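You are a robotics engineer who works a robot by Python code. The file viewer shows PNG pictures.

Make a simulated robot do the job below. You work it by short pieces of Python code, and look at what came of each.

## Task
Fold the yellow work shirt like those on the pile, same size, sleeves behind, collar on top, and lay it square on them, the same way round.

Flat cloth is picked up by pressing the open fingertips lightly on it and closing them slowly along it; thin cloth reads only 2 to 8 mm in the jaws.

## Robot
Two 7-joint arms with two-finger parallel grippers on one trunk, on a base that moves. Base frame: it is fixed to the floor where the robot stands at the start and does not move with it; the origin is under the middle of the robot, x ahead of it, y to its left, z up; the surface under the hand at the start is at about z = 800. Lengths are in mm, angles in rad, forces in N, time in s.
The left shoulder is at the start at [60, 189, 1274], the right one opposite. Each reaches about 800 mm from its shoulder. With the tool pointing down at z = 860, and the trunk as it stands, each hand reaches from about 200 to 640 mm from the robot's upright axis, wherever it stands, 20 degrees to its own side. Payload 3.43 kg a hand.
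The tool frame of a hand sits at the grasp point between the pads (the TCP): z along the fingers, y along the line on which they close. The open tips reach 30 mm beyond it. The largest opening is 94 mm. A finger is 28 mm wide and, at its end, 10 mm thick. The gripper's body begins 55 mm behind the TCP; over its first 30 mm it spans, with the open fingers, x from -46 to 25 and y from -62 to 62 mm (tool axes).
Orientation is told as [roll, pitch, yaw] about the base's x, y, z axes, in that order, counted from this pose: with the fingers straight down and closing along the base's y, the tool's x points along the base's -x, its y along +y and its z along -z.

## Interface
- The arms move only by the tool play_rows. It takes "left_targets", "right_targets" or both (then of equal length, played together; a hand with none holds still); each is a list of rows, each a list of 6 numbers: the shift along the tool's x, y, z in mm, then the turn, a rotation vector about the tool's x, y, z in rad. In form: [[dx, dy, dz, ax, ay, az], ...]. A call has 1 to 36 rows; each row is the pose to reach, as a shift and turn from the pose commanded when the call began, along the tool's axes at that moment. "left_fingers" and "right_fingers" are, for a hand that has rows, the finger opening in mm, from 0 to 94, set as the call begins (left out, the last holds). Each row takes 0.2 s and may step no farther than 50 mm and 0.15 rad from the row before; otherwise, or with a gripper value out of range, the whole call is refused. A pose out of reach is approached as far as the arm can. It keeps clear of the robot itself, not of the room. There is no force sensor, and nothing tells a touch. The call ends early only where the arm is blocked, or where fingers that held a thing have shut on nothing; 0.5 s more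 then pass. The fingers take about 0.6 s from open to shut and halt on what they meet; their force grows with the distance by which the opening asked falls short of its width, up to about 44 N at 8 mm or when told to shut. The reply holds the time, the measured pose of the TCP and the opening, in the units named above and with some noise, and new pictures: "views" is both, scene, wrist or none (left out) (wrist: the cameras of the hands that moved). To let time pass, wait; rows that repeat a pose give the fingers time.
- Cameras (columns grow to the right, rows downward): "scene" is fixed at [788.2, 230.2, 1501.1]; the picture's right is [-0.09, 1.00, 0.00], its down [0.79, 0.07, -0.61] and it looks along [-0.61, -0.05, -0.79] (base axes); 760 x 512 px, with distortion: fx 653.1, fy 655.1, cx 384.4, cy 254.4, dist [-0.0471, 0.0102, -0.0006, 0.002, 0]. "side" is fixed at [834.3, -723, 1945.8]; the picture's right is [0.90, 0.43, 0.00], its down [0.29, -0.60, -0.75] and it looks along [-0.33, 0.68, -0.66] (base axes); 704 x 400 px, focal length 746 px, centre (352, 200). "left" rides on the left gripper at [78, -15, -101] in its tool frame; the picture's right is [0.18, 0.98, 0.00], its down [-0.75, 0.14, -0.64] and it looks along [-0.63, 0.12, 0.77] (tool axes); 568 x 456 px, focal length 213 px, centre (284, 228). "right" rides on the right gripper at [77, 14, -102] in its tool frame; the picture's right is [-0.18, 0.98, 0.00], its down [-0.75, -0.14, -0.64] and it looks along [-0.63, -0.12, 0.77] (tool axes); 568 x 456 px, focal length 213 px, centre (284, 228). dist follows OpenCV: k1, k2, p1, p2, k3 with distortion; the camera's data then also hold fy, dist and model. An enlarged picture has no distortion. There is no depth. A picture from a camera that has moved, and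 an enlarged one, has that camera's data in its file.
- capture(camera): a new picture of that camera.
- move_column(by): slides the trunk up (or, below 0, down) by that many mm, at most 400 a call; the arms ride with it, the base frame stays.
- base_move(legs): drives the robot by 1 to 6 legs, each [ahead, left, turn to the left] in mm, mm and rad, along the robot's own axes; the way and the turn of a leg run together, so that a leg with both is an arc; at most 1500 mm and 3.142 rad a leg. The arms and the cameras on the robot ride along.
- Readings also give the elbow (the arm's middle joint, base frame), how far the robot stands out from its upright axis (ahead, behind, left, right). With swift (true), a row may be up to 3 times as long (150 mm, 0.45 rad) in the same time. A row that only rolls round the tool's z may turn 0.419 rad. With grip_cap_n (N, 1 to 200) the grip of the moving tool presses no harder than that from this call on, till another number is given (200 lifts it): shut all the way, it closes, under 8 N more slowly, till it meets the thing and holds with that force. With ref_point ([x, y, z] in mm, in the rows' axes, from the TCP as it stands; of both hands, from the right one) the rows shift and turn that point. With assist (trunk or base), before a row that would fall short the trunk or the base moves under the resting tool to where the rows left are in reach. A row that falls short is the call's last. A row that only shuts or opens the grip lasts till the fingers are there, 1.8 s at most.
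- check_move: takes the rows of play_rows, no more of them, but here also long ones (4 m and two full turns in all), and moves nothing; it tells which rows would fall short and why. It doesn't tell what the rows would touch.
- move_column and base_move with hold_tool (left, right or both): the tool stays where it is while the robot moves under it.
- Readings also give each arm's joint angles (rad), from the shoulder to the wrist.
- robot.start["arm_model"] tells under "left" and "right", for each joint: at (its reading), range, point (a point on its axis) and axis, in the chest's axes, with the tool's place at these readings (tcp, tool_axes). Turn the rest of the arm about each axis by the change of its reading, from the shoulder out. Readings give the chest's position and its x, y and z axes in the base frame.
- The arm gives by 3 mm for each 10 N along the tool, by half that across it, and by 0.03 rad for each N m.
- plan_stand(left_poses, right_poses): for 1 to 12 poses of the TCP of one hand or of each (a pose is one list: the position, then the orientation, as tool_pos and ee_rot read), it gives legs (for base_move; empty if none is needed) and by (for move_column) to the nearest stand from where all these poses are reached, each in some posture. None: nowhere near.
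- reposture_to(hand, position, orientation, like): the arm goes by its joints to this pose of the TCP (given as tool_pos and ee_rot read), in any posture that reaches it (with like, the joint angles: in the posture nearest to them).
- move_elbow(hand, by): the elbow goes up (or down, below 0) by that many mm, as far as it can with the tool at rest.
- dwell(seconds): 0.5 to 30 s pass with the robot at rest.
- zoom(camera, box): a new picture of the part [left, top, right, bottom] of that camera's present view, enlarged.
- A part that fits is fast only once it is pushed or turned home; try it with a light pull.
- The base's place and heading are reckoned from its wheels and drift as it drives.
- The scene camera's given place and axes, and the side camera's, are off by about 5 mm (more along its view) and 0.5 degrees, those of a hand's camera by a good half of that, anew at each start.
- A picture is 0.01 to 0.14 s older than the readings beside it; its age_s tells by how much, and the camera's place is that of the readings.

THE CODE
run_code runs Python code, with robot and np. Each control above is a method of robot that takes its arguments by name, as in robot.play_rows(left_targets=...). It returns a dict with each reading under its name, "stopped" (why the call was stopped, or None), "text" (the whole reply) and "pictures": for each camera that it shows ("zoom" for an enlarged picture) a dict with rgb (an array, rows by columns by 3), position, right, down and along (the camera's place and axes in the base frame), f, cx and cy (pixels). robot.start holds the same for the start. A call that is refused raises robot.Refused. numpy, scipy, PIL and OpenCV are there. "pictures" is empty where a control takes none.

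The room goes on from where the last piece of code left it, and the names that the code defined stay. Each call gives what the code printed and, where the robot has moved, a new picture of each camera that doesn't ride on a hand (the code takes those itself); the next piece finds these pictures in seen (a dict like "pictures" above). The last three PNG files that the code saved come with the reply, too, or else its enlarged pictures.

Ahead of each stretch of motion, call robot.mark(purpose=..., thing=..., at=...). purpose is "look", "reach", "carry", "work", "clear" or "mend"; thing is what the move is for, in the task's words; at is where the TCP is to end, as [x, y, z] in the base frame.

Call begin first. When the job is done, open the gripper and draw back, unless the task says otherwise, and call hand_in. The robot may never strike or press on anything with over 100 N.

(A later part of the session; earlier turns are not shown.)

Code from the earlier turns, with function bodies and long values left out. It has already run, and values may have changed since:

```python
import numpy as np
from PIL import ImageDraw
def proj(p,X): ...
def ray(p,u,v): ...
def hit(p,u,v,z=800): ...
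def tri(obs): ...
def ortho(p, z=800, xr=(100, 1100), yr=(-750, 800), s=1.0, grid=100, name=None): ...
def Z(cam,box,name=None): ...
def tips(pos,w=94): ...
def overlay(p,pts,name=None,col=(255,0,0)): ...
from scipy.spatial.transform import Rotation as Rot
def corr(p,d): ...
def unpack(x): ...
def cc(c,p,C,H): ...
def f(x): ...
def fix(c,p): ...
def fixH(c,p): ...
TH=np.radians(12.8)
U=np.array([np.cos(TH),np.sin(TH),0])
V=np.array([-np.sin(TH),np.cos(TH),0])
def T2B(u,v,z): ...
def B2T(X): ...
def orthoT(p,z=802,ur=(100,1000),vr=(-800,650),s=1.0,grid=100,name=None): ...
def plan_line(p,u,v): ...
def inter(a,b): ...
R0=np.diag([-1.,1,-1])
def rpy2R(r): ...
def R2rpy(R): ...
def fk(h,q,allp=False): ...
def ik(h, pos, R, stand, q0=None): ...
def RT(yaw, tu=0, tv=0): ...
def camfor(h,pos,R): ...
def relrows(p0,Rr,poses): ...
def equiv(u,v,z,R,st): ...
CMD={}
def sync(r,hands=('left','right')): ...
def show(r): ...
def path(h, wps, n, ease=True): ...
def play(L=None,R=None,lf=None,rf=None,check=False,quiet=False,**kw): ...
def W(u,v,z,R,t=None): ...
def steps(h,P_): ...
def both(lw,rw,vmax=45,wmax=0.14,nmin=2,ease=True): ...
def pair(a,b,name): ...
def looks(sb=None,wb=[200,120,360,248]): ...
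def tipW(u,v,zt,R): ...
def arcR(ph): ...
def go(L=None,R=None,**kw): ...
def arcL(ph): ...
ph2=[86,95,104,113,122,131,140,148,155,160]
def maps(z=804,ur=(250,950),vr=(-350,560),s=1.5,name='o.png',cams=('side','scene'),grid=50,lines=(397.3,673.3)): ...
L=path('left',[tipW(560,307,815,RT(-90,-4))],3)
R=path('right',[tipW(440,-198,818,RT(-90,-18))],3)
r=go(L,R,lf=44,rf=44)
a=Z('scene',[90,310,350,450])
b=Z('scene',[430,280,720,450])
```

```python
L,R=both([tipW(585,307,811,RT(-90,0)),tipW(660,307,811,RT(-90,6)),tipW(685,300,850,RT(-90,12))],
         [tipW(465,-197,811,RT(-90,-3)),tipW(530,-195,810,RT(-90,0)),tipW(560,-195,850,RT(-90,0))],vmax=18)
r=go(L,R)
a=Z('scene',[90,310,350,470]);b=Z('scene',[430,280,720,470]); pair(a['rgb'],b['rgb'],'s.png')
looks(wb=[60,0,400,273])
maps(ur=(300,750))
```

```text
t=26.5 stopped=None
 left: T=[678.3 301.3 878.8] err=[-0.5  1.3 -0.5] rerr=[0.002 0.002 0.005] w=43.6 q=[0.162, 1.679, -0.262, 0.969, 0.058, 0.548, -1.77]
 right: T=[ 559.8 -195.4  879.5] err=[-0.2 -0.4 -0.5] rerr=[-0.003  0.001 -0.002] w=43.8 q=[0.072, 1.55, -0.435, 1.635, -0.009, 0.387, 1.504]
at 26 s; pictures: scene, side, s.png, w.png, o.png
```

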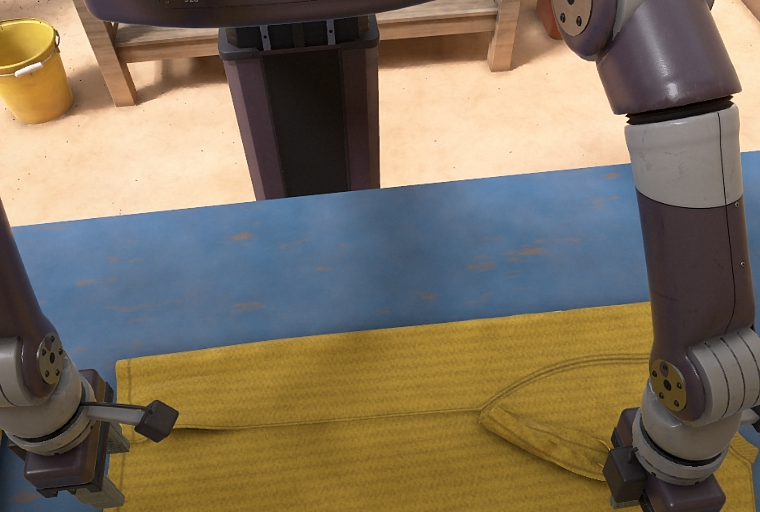

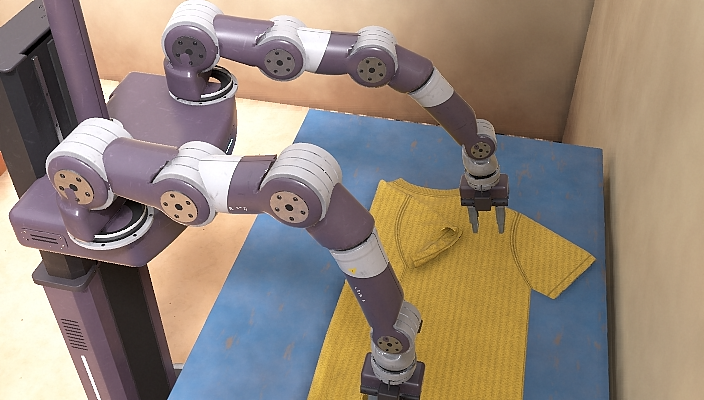

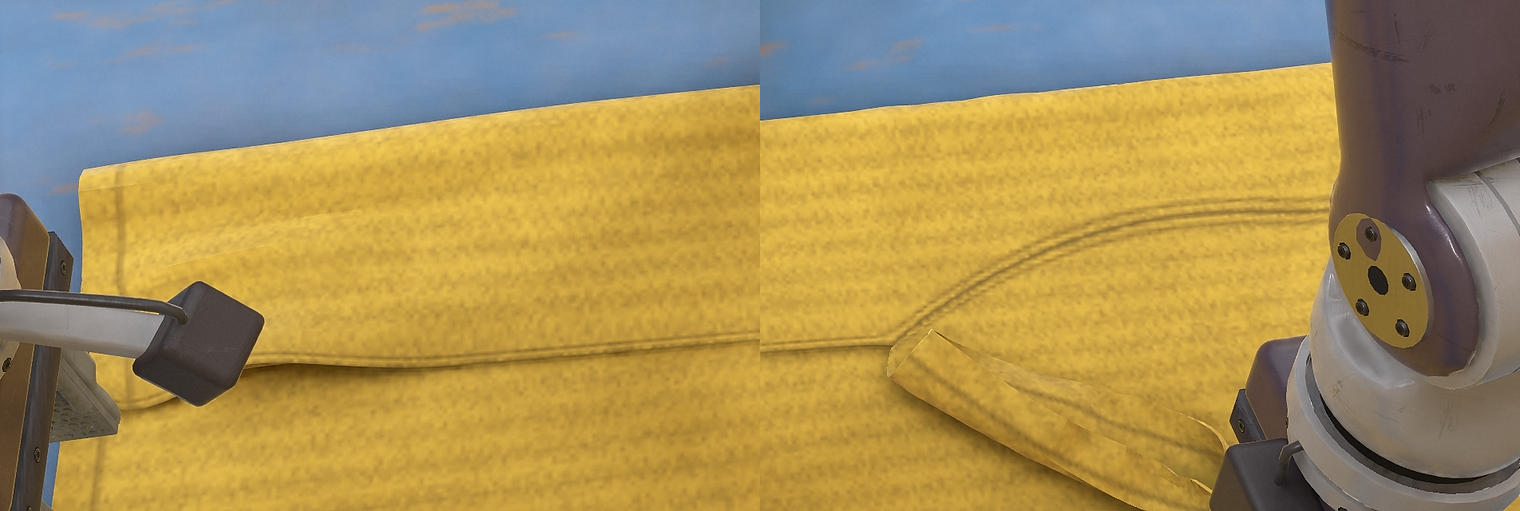

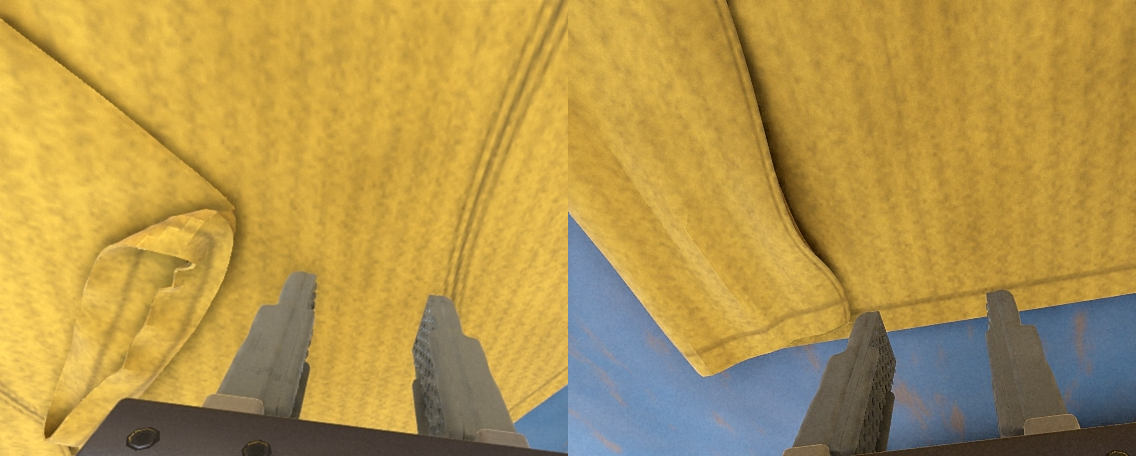

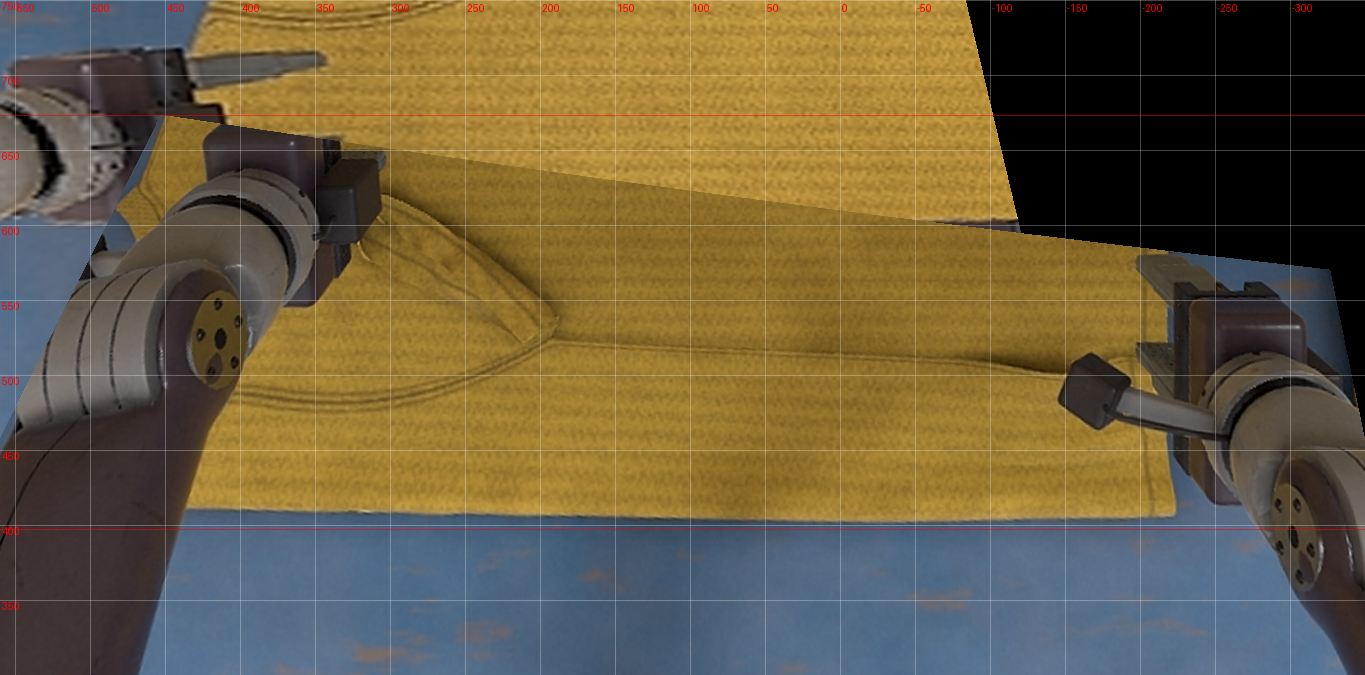

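```python
a=Z('side',[385,200,485,280],'z1.png')
b=Z('left',[40,90,240,300],'z2.png')
c=Z('scene',[470,385,640,500],'z3.png')
```

```text
at 26 s; pictures: z1.png, z2.png, z3.png
```

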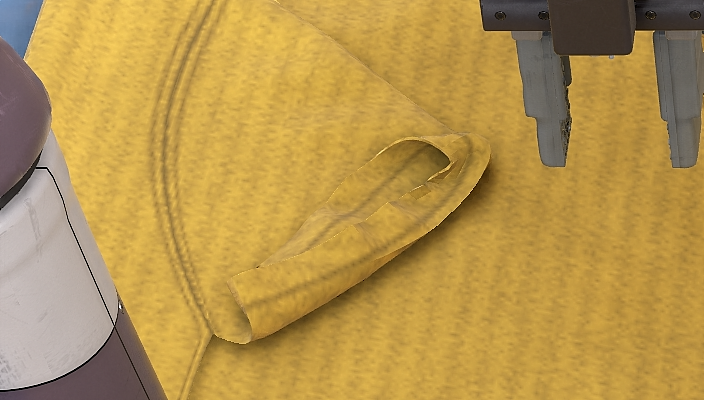

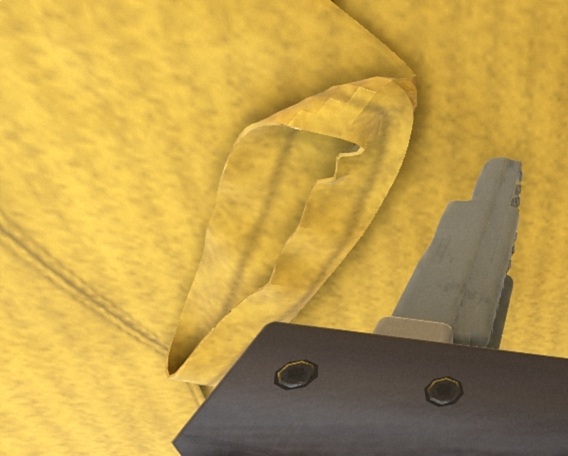

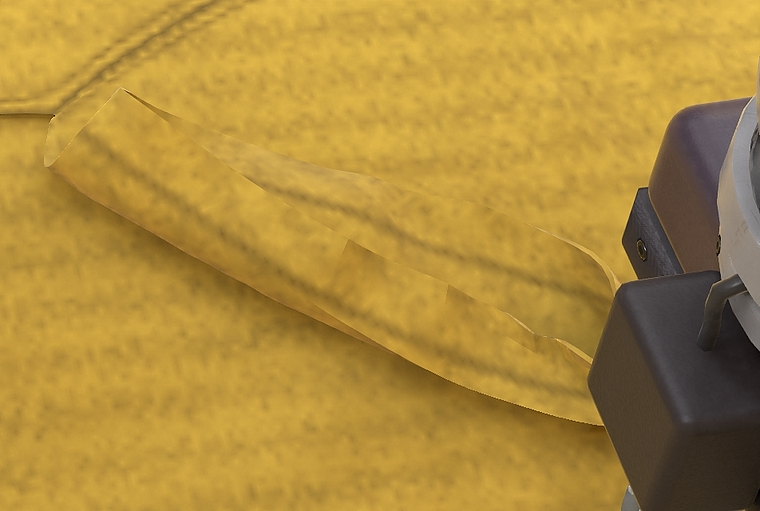

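```python
sa=fix('side',a); sc=fix('scene',c); lb=fix('left',b)
print('tri corner',[ (B2T(x).round(0),y) for x,y in [tri([(sa,228,280),(sc,122,89)])]])
for nm,pts in [('front edge',[(262,266),(310,212),(345,178),(400,140)]),('back edge',[(228,280),(340,228),(430,182)]),('fold',[(245,343),(330,298),(400,250),(488,165)])]:
    print(nm,[B2T(hit(sa,*p,812))[:2].round(0).tolist() for p in pts])
print('scene front edge',[B2T(hit(sc,*p,812))[:2].round(0).tolist() for p in [(200,125),(370,177),(500,212),(600,255)]])
print('left front edge',[B2T(hit(lb,*p,812))[:2].round(0).tolist() for p in [(172,350),(205,240),(225,170),(245,128)]])
# reach for the far cuff
def RA(yaw,tilt_dir,tilt):
    d=np.cos(np.radians(tilt_dir))*U+np.sin(np.radians(tilt_dir))*V
    ax=np.cross([0,0,-1],d)
    return (Rot.from_rotvec(ax*np.radians(tilt))*Rot.from_euler('z',TH+np.radians(yaw))).as_matrix()@R0
print(RA(0,0,20)[:,2]@U)
for st in [(215,50,0,1200),(230,50,0,1190),(230,50,0,1230)]:
    print(st)
    for nm,(u,v),R_ in [('axis vert',(850,258),RA(-122,0,0)),('axis tilt c15',(860,275),RA(-122,58,15)),('axis tilt c25',(860,275),RA(-122,58,25)),('cuff tilt10',(875,272),RA(-32,-32,10)),('cuff tilt15',(875,272),RA(-32,-32,15)),('cuff tilt20',(875,272),RA(-32,-32,20))]:
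        p,R_=tipW(u,v,802,R_); q,er=ik('left',p,R_,st,q0=[0.1,1.6,-0.2,1.0,0,0.6,-1]); print('  ',nm,q.round(2),round(er,1))
```

```text
tri corner [(array([530., 207., 825.]), [array([0.9, 0.7]), array([ 0.6, -1.8])])]
front edge [[540.0, 232.0], [555.0, 269.0], [567.0, 294.0], [587.0, 323.0]]
back edge [[528.0, 220.0], [569.0, 262.0], [603.0, 300.0]]
fold [[541.0, 186.0], [571.0, 220.0], [596.0, 255.0], [627.0, 316.0]]
scene front edge [[537.0, 227.0], [556.0, 266.0], [569.0, 296.0], [583.0, 316.0]]
left front edge [[530.0, 205.0], [557.0, 261.0], [571.0, 289.0], [580.0, 304.0]]
0.3420201433256688
(215, 50, 0, 1200)
   axis vert [ 0.04  1.68 -0.21  0.71  0.    0.93 -2.17] 13.4
   axis tilt c15 [-0.03  1.69 -0.24  0.79 -0.31  0.8  -1.9 ] 0.0
   axis tilt c25 [-0.09  1.63 -0.21  0.95 -0.64  0.68 -1.55] 0.0
   cuff tilt10 [ 0.1   1.78 -0.21  0.51  0.13  0.93 -0.73] 1.4
   cuff tilt15 [ 0.12  1.69 -0.25  0.8   0.25  0.72 -0.85] 0.0
   cuff tilt20 [ 0.14  1.62 -0.22  0.95  0.43  0.57 -1.04] 0.0
(230, 50, 0, 1190)
   axis vert [ 0.04  1.64 -0.21  0.78  0.    0.93 -2.17] 2.4
   axis tilt c15 [-0.03  1.57 -0.22  0.99 -0.35  0.7  -1.84] 0.0
   axis tilt c25 [-0.09  1.52 -0.18  1.11 -0.71  0.61 -1.46] 0.0
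   cuff tilt10 [ 0.1   1.64 -0.25  0.85  0.16  0.77 -0.76] 0.0
   cuff tilt15 [ 0.12  1.57 -0.22  1.    0.29  0.61 -0.91] 0.0
   cuff tilt20 [ 0.15  1.51 -0.18  1.1   0.49  0.49 -1.12] 0.0
(230, 50, 0, 1230)
   axis vert [ 0.04  1.77 -0.21  0.65  0.    0.93 -2.17] 6.1
   axis tilt c15 [-0.03  1.7  -0.22  0.84 -0.35  0.71 -1.85] 0.0
   axis tilt c25 [-0.09  1.66 -0.19  0.97 -0.71  0.62 -1.47] 0.0
   cuff tilt10 [ 0.1   1.8  -0.24  0.63  0.15  0.82 -0.75] 0.0
   cuff tilt15 [ 0.12  1.7  -0.22  0.85  0.28  0.63 -0.9 ] 0.0
   cuff tilt20 [ 0.15  1.64 -0.19  0.97  0.49  0.5  -1.11] 0.0
at 26 s; pictures: none, as the robot has not moved
```

```python
robot.mark(purpose='mend',thing='yellow work shirt, stroke the curled near cuff flat',at=[float(x) for x in T2B(625,228,838)])
L,_=both([tipW(580,290,848,RT(-50)),tipW(540,281,835,RT(-33)),tipW(530,283,808,RT(-30))],None,vmax=35)
r=go(L,None,lf=60)
a=Z('side',[365,190,495,280]);b=Z('left',[150,70,420,290]); pair(a['rgb'],b['rgb'],'w.png')
```

```text
t=29.1 stopped=None
 left: T=[529.5 283.3 837.6] err=[-0.5  0.3 -0.4] rerr=[0.004 0.005 0.003] w=59.4 q=[0.159, 1.442, -0.054, 1.491, -0.016, 0.262, -0.658]
 right: T=[ 559.9 -195.4  879. ] err=[-0.1 -0.4 -1. ] rerr=[-0.003  0.001 -0.002] w=43.8 q=[0.072, 1.552, -0.435, 1.634, -0.009, 0.389, 1.504]
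at 29 s; pictures: scene, side, w.png
```

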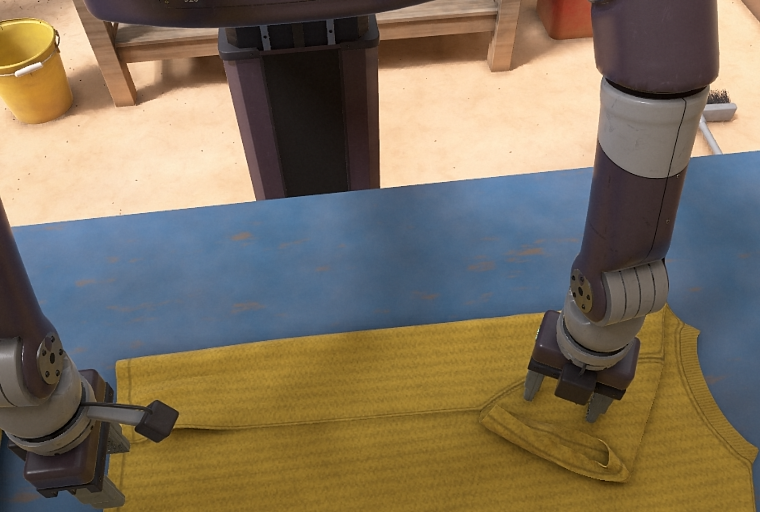

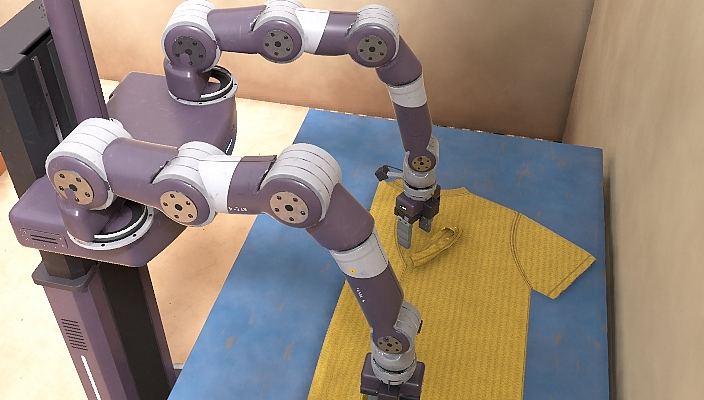

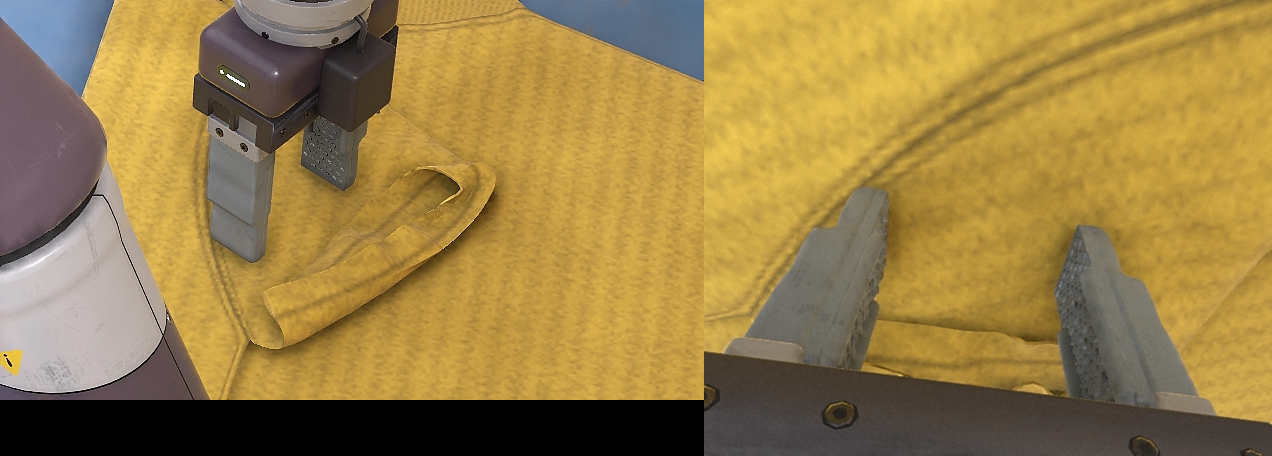

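```python
L,_=both([tipW(545,275,807,RT(-30)),tipW(612,237,807,RT(-31))],None,vmax=14)
r=go(L,None)
a=Z('side',[385,190,515,280]);b=Z('left',[150,30,420,250]); pair(a['rgb'],b['rgb'],'w.png')
```

```text
t=31.4 stopped=None
 left: T=[611.9 237.8 836.9] err=[-0.1  0.8 -0.1] rerr=[ 0.004 -0.001  0.002] w=59.4 q=[0.044, 1.653, -0.169, 1.061, -0.007, 0.593, -0.574]
 right: T=[ 559.9 -195.3  879. ] err=[-0.1 -0.3 -1. ] rerr=[-0.003  0.001 -0.002] w=43.8 q=[0.072, 1.552, -0.435, 1.634, -0.009, 0.389, 1.504]
at 32 s; pictures: scene, side, w.png
```

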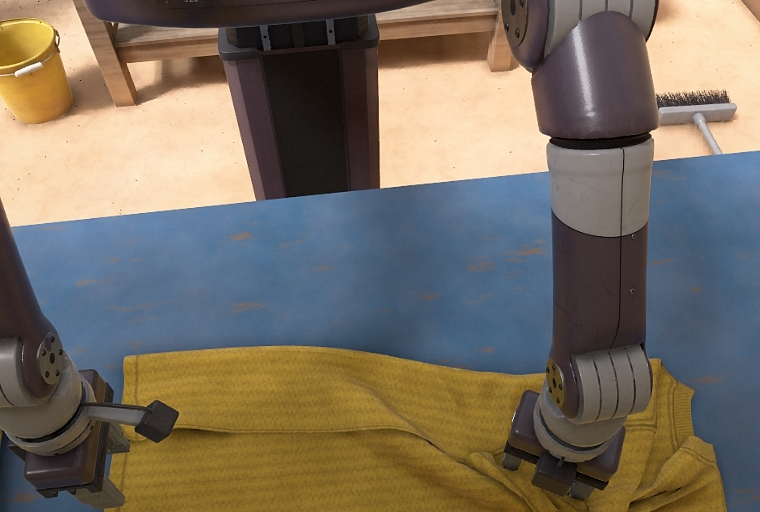

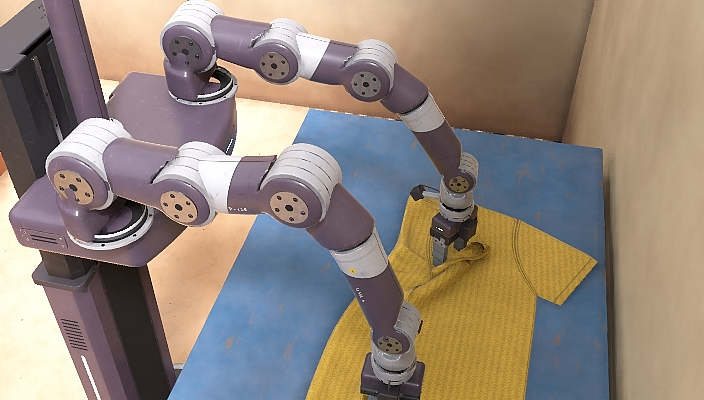

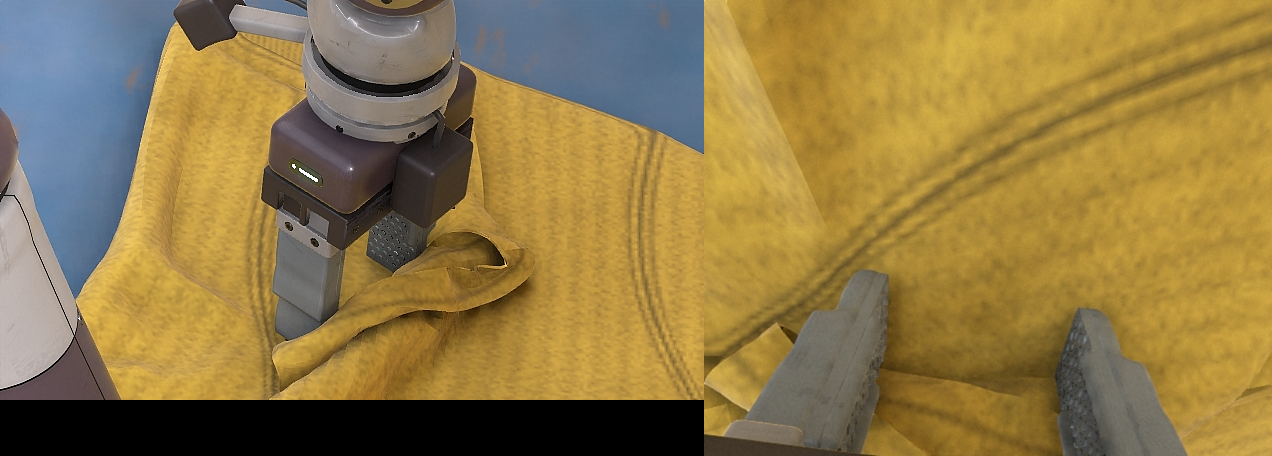

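```python
maps(ur=(300,950),s=1.4,cams=('scene','side'))
a=Z('side',[300,150,620,400],'z1.png')
b=Z('scene',[300,300,760,512],'z2.png')
```

```text
at 32 s; pictures: o.png, z1.png, z2.png
```

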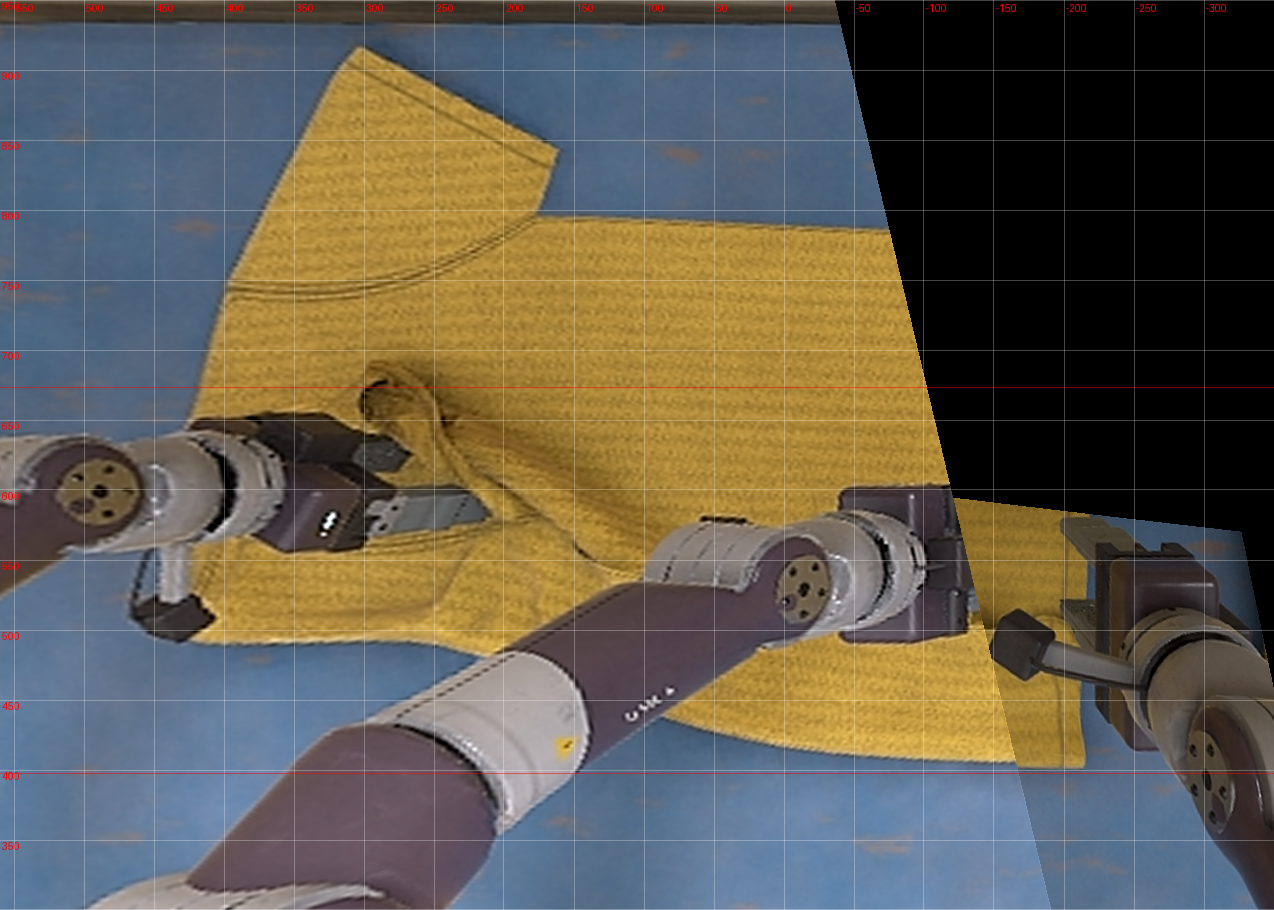

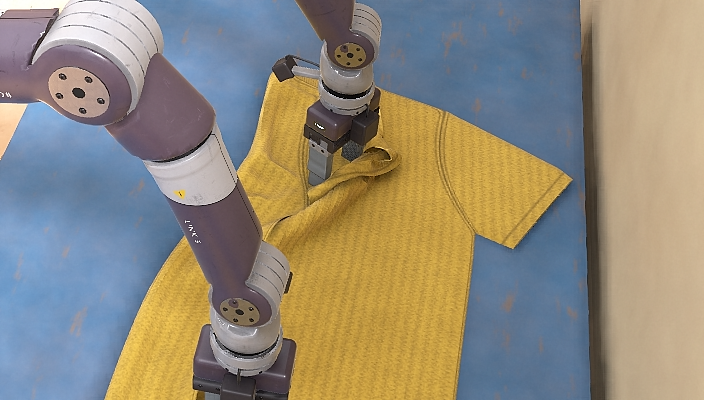

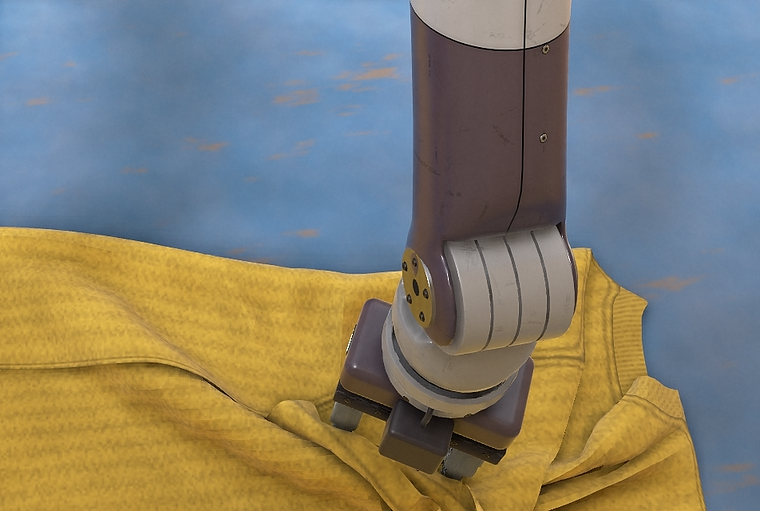

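```python
robot.mark(purpose='mend',thing='yellow work shirt, draw the shifted top half back',at=[float(x) for x in T2B(530,283,836)])
L,_=both([tipW(600,244,806,RT(-31)),tipW(530,283,806,RT(-30))],None,vmax=14)
r=go(L,None)
maps(ur=(300,950),s=1.4,cams=('side','scene'))
a=Z('side',[300,150,620,400],'z1.png')
b=Z('scene',[300,280,760,512],'z2.png')
```

```text
t=33.7 stopped=None
 left: T=[529.9 283.6 836.1] err=[-0.1  0.6  0.1] rerr=[ 0.002 -0.003  0.001] w=59.4 q=[0.161, 1.428, -0.016, 1.468, -0.005, 0.257, -0.674]
 right: T=[ 559.7 -195.3  879.1] err=[-0.3 -0.3 -0.9] rerr=[-0.003  0.001 -0.002] w=43.8 q=[0.072, 1.552, -0.435, 1.634, -0.009, 0.389, 1.504]
at 34 s; pictures: scene, side, o.png, z1.png, z2.png
```

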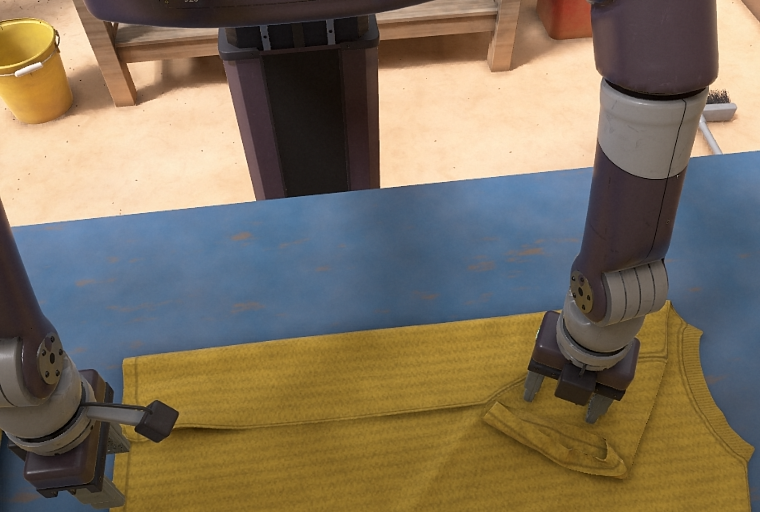

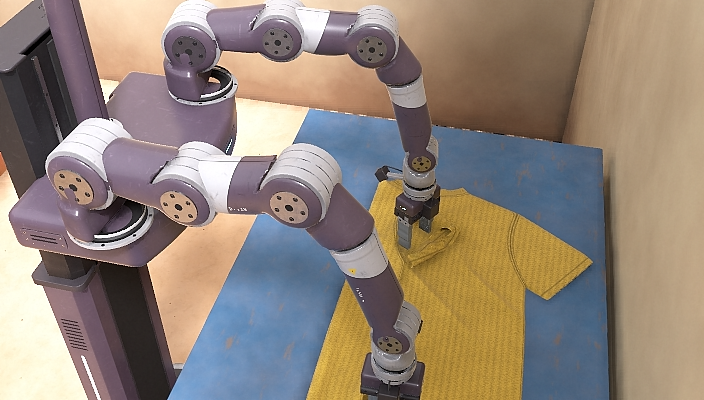

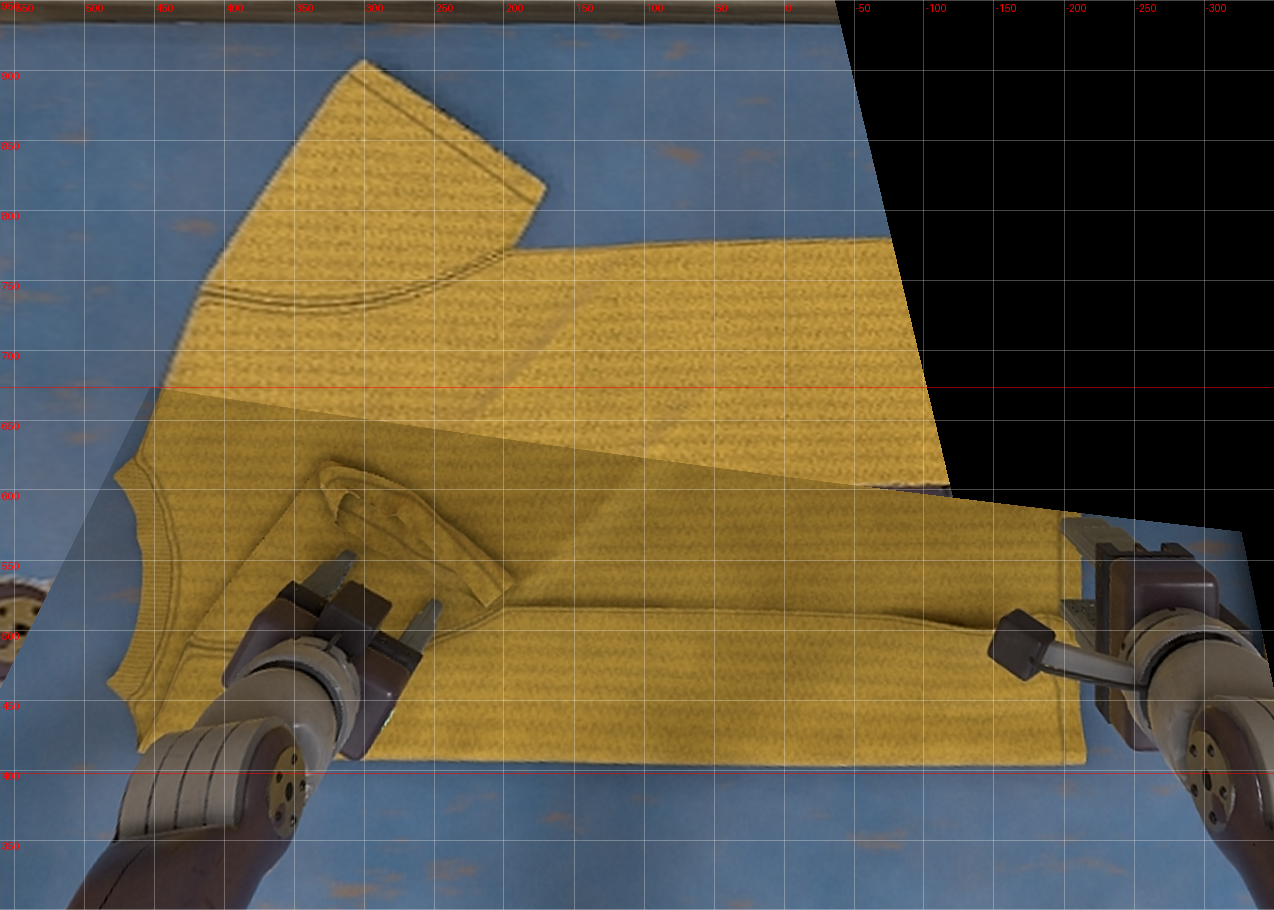

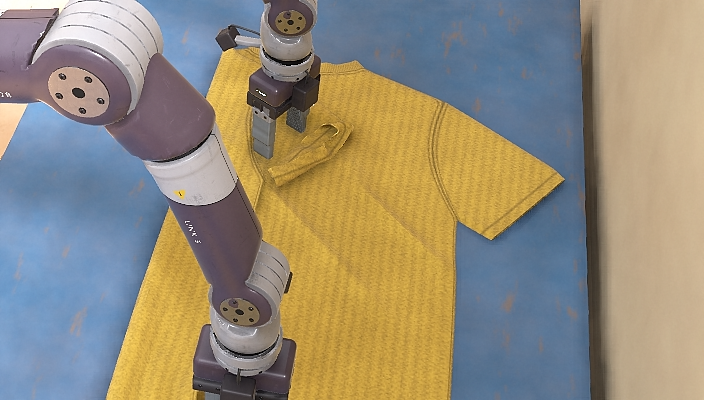

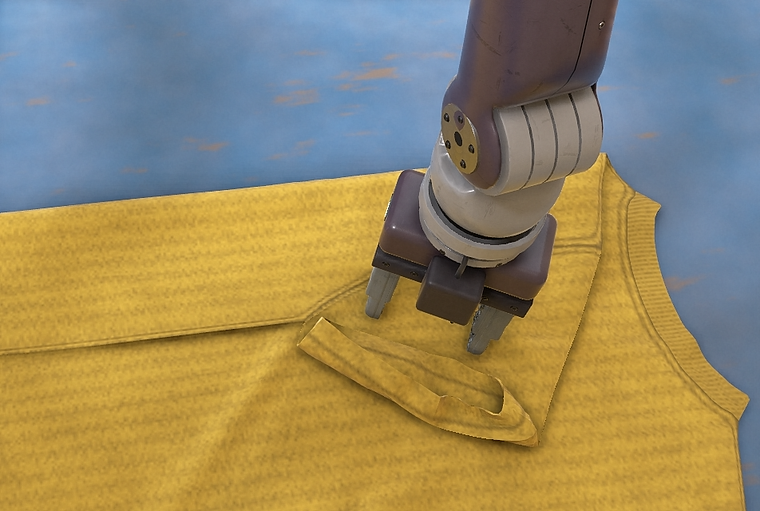

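```python
a=Z('side',[395,215,475,275],'z1.png')
b=Z('scene',[475,385,635,490],'z2.png')
c=Z('left',[200,170,380,290],'z3.png')
```

```text
at 34 s; pictures: z1.png, z2.png, z3.png
```

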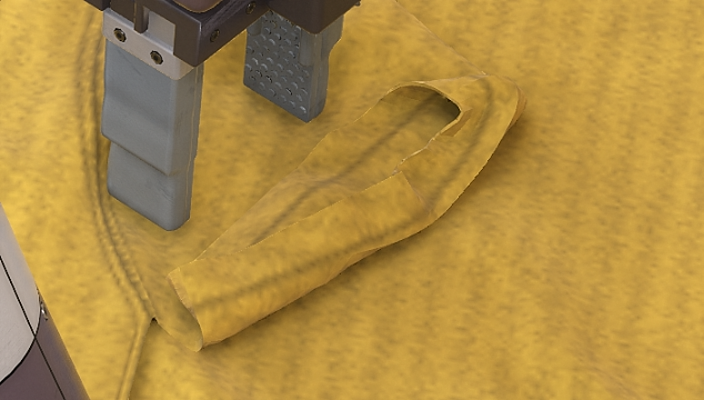

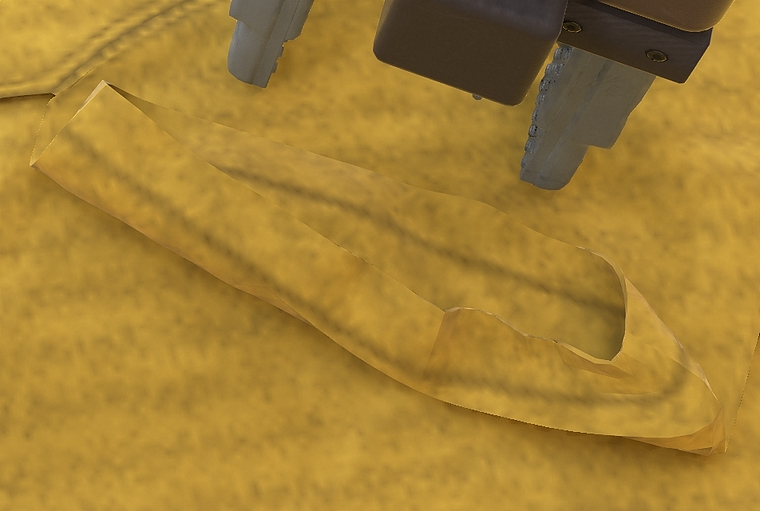

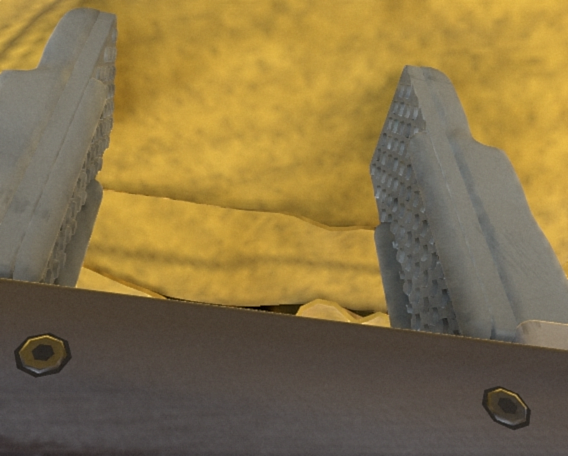

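```python
sa=fix('side',a); sb=fix('scene',b)
for nm,p1,p2 in [('corner',(168,274),(104,80)),('armpit',(153,318),(54,95)),('kink',(400,170),(445,311)),('arch',(415,83),(615,262)),('mouth end',(458,112),(612,360)),('tipfold',(526,103),(727,452)),('finger',(308,122),(524,180)),('lowfold',(200,350),(32,165))]:
    X_,res=tri([(sa,*p1),(sb,*p2)]); print(nm,B2T(X_).round(1),res)
```

```text
corner [523.2 209.7 821. ] [array([0.5, 0.3]), array([ 0.5, -0.7])]
armpit [520.9 199.5 810.7] [array([0.7, 0.5]), array([ 0.5, -1. ])]
kink [588.2 271.9 822.4] [array([0.8, 0.6]), array([ 0.6, -1.3])]
arch [585.9 310.5 826.8] [array([-3.8, -3.6]), array([-1. ,  7.8])]
mouth end [602.9 306.3 819.4] [array([1.1, 0.8]), array([ 0.6, -1.8])]
tipfold [623.2 328.8 807.6] [array([-0.4, -0.5]), array([0.3, 1.1])]
finger [554.3 305.7 804.7] [array([0.4, 0.2]), array([ 0.5, -0.6])]
lowfold [537.3 190.5 809.6] [array([-0. , -0.1]), array([0.2, 0.2])]
at 34 s; pictures: none, as the robot has not moved
```

```python
robot.mark(purpose='mend',thing='yellow work shirt, stroke the curled near cuff flat',at=[float(x) for x in T2B(630,222,850)])
L=[tipW(530,283,811,RT(-30)),tipW(530,282,815,RT(-30))]
r=go(L,None)
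L,_=both([tipW(583,249,814,RT(-30))],None,vmax=14)
r=go(L,None,lf=74)
a=Z('side',[385,200,495,285],'z1.png')
b=Z('scene',[440,300,760,512],'z2.png')
```

```text
t=34.4 stopped=None
 left: T=[529.2 282.8 844.5] err=[-0.8  0.8 -0.5] rerr=[ 0.003 -0.001  0.001] w=59.4 q=[0.159, 1.4, -0.012, 1.492, -0.01, 0.258, -0.665]
 right: T=[ 559.8 -195.1  879.2] err=[-0.2 -0.1 -0.8] rerr=[-0.003  0.001 -0.002] w=43.8 q=[0.072, 1.552, -0.435, 1.634, -0.009, 0.389, 1.506]
t=36.2 stopped=None
 left: T=[582.8 249.6 843.9] err=[-0.2  0.6 -0.1] rerr=[0.003 0.003 0.001] w=73.5 q=[0.072, 1.52, -0.087, 1.246, -0.007, 0.463, -0.583]
 right: T=[ 559.8 -195.3  879.1] err=[-0.2 -0.3 -0.9] rerr=[-0.003  0.001 -0.002] w=43.8 q=[0.072, 1.552, -0.435, 1.634, -0.009, 0.389, 1.504]
at 36 s; pictures: scene, side, z1.png, z2.png
```

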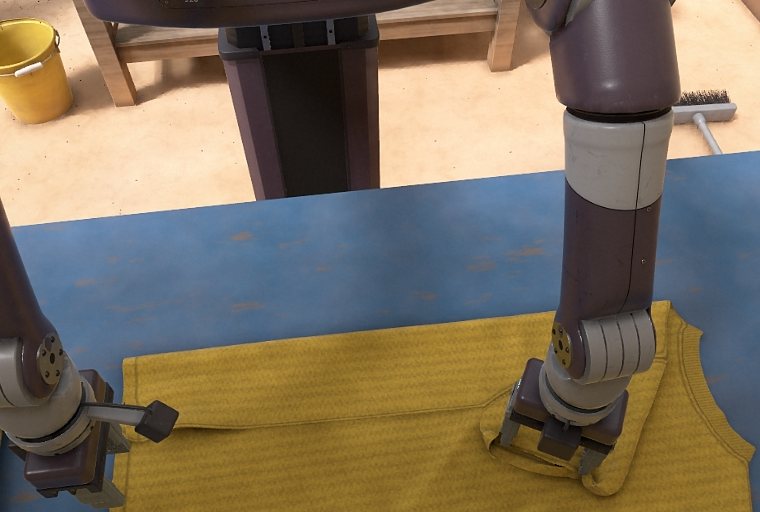

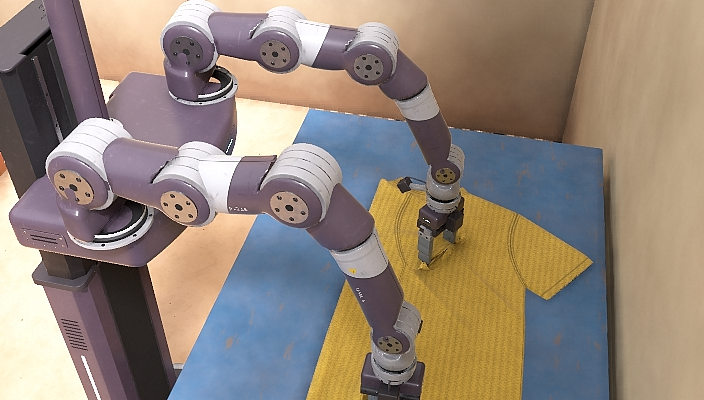

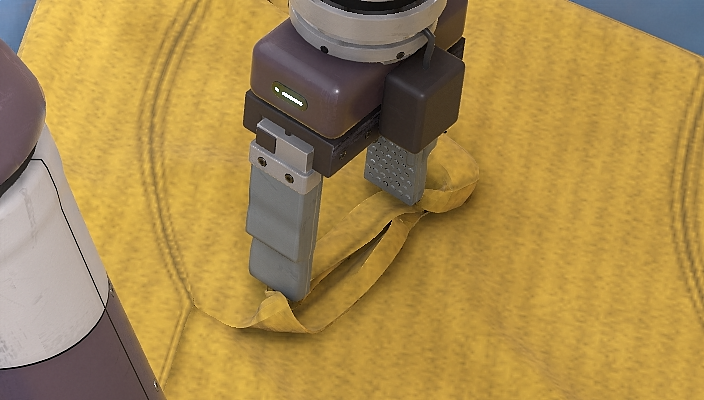

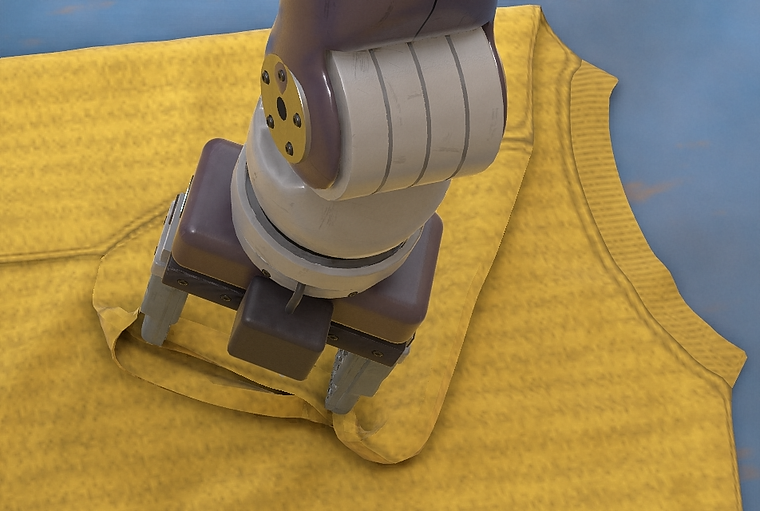

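```python
L,_=both([tipW(622,227,814,RT(-31)),tipW(648,218,850,RT(-32,6))],None,vmax=16)
r=go(L,None)
a=Z('side',[385,200,495,285],'z1.png')
b=Z('left',[60,0,420,290],'z2.png')
maps(ur=(300,950),s=1.4,cams=('side','scene'))
```

```text
t=38.5 stopped=None
 left: T=[645.1 218.6 878.8] err=[ 0.2  0.6 -1. ] rerr=[ 0.002 -0.001  0.007] w=73.5 q=[0.007, 1.539, -0.141, 1.098, -0.003, 0.538, -0.55]
 right: T=[ 559.8 -195.4  879. ] err=[-0.2 -0.4 -1. ] rerr=[-0.003  0.001 -0.002] w=43.8 q=[0.072, 1.552, -0.435, 1.635, -0.009, 0.389, 1.504]
at 39 s; pictures: scene, side, z1.png, z2.png, o.png
```

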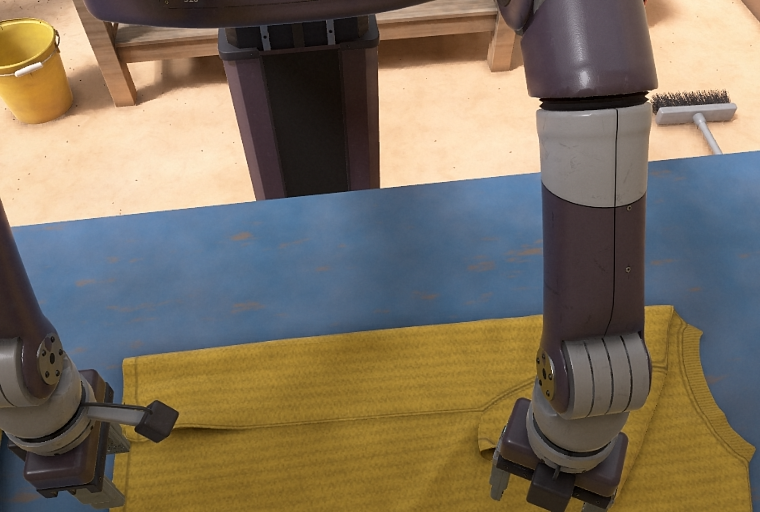

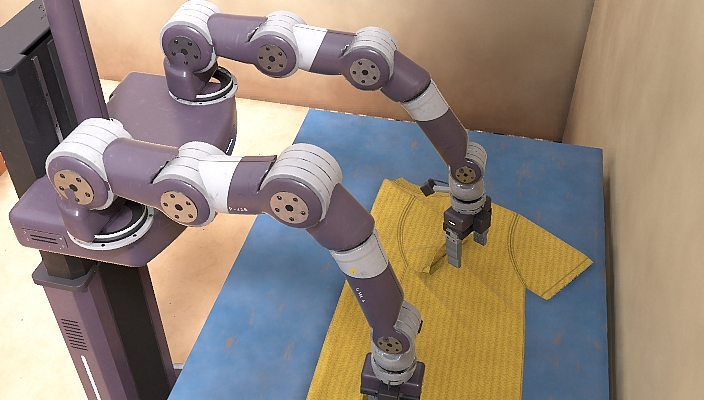

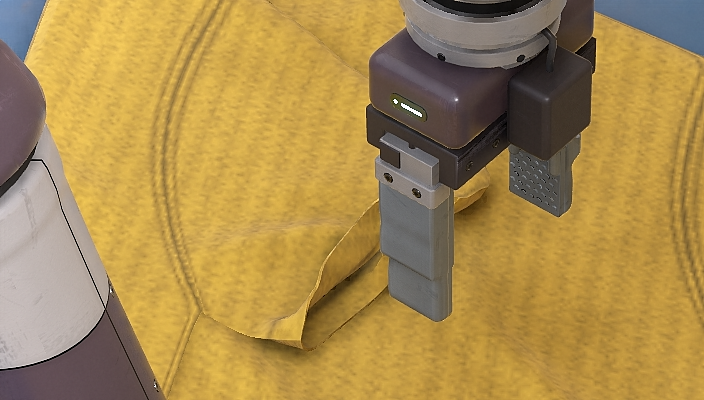

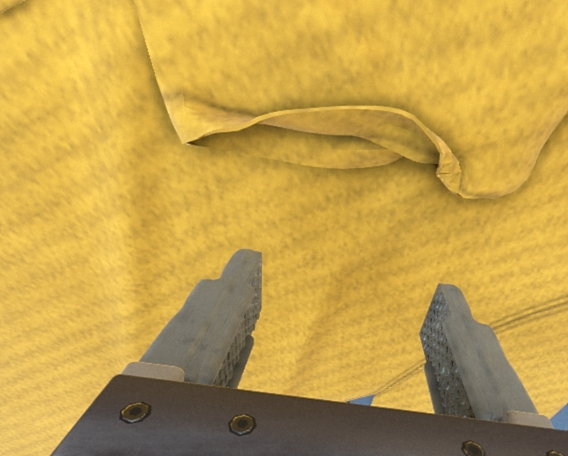

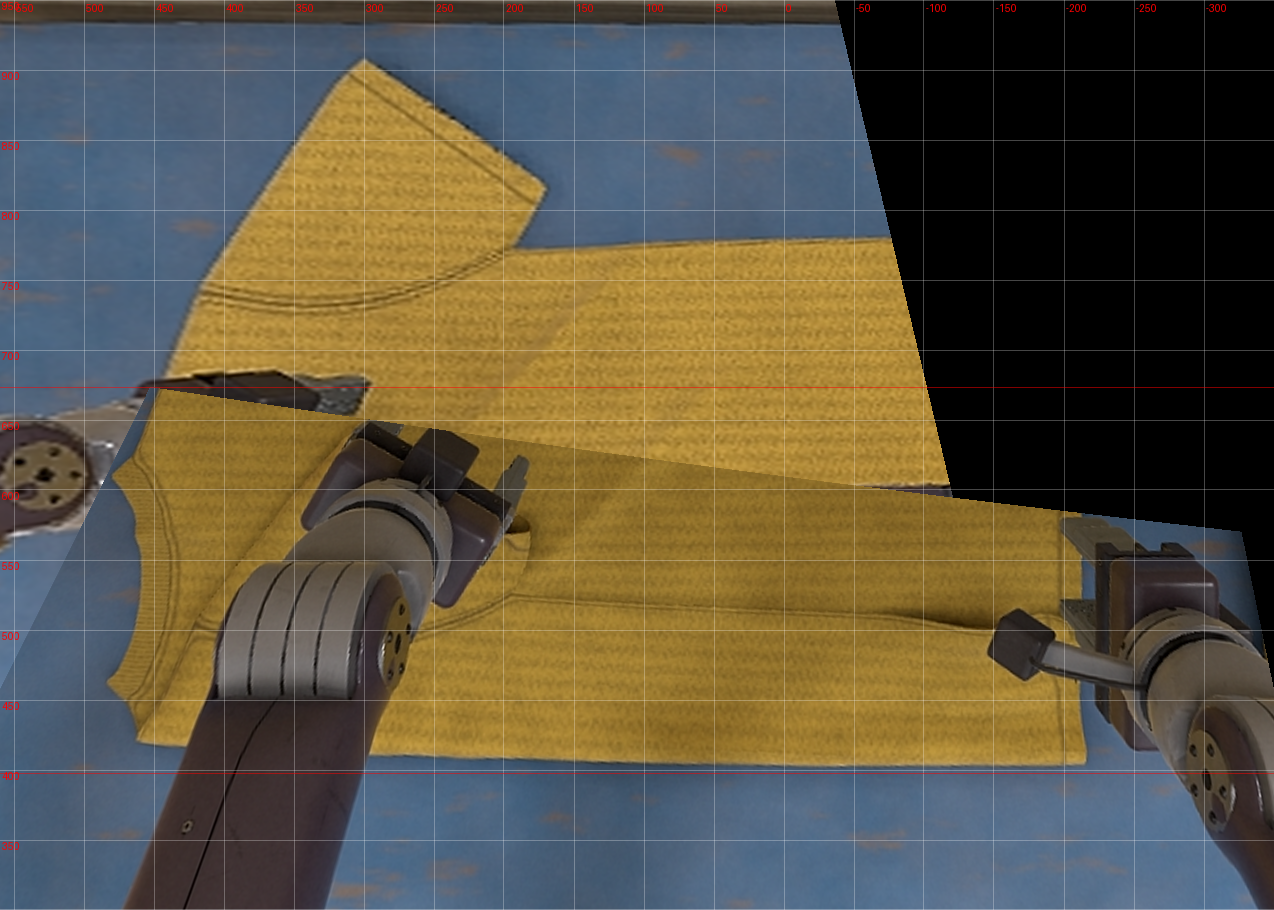

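```python
for st in [(225,28,0,1280),(225,28,0,1240)]:
    for t in (10,14,18):
        p,R_=tipW(877,264,805,RA(-34,-34,t)); q,er=ik('left',p,R_,st,q0=[0.1,1.6,-0.2,1.0,0,0.6,-1]); print(st,t,q.round(2),round(er,1))
robot.mark(purpose='reach',thing='yellow work shirt, far cuff and hem corner',at=[float(x) for x in T2B(871,268,835)])
r=robot.base_move(legs=[[175,0,0.006]])
print(r['text'])
sync(r); show(r)
A3={h:robot.capture(camera=h)['pictures'][h] for h in('left','right')}
pair(A3['left']['rgb'],A3['right']['rgb'],'w.png')
```

```text
(225, 28, 0, 1280) 10 [ 0.13  1.99 -0.21  0.34  0.15  0.87 -0.8 ] 17.9
(225, 28, 0, 1280) 14 [ 0.15  2.   -0.21  0.34  0.22  0.83 -0.87] 9.7
(225, 28, 0, 1280) 18 [ 0.17  2.01 -0.21  0.34  0.3   0.79 -0.95] 2.2
(225, 28, 0, 1240) 10 [ 0.13  1.9  -0.21  0.39  0.14  0.93 -0.8 ] 5.2
(225, 28, 0, 1240) 14 [ 0.15  1.84 -0.24  0.59  0.23  0.79 -0.89] 0.0
(225, 28, 0, 1240) 18 [ 0.17  1.76 -0.23  0.77  0.37  0.64 -1.03] 0.0
time: 40.8
left_tool_pos: [751.1, 396.1, 879.6]
left_ee_rot: [0.058, -0.089, -0.326]
left_grip_width: 73.5
left_joint angles: [0.007, 1.532, -0.14, 1.107, -0.003, 0.532, -0.55]
left_elbow: [542.1, 347.0, 1281.0]
right_tool_pos: [761.9, -26.4, 879.4]
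right_ee_rot: [-0.002, -0.004, -1.346]
right_grip_width: 43.8
right_joint angles: [0.072, 1.55, -0.435, 1.637, -0.009, 0.387, 1.504]
right_elbow: [626.0, -47.0, 1323.0]
trunk travel left (down, up): [-853.0, 137.0]
robot x, y, heading: [212.8, 76.2, 0.219]
stands out: [640.0, 250.0, 260.0, 270.0]
chest position: [216.6, 77.5, 1280.9]
chest axes: [[0.9754, 0.2204, -0.0028], [-0.2204, 0.9754, 0.0001], [0.0028, 0.0006, 1.0]]
t=40.8 stopped=None
 left: T=[820.2 219.9 879.6] err=[0. 0. 0.] rerr=[0. 0. 0.] w=73.5 q=[0.007, 1.532, -0.14, 1.107, -0.003, 0.532, -0.55]
 right: T=[ 737.1 -194.5  879.4] err=[0. 0. 0.] rerr=[0. 0. 0.] w=43.8 q=[0.072, 1.55, -0.435, 1.637, -0.009, 0.387, 1.504]
at 41 s; pictures: scene, side, w.png
```

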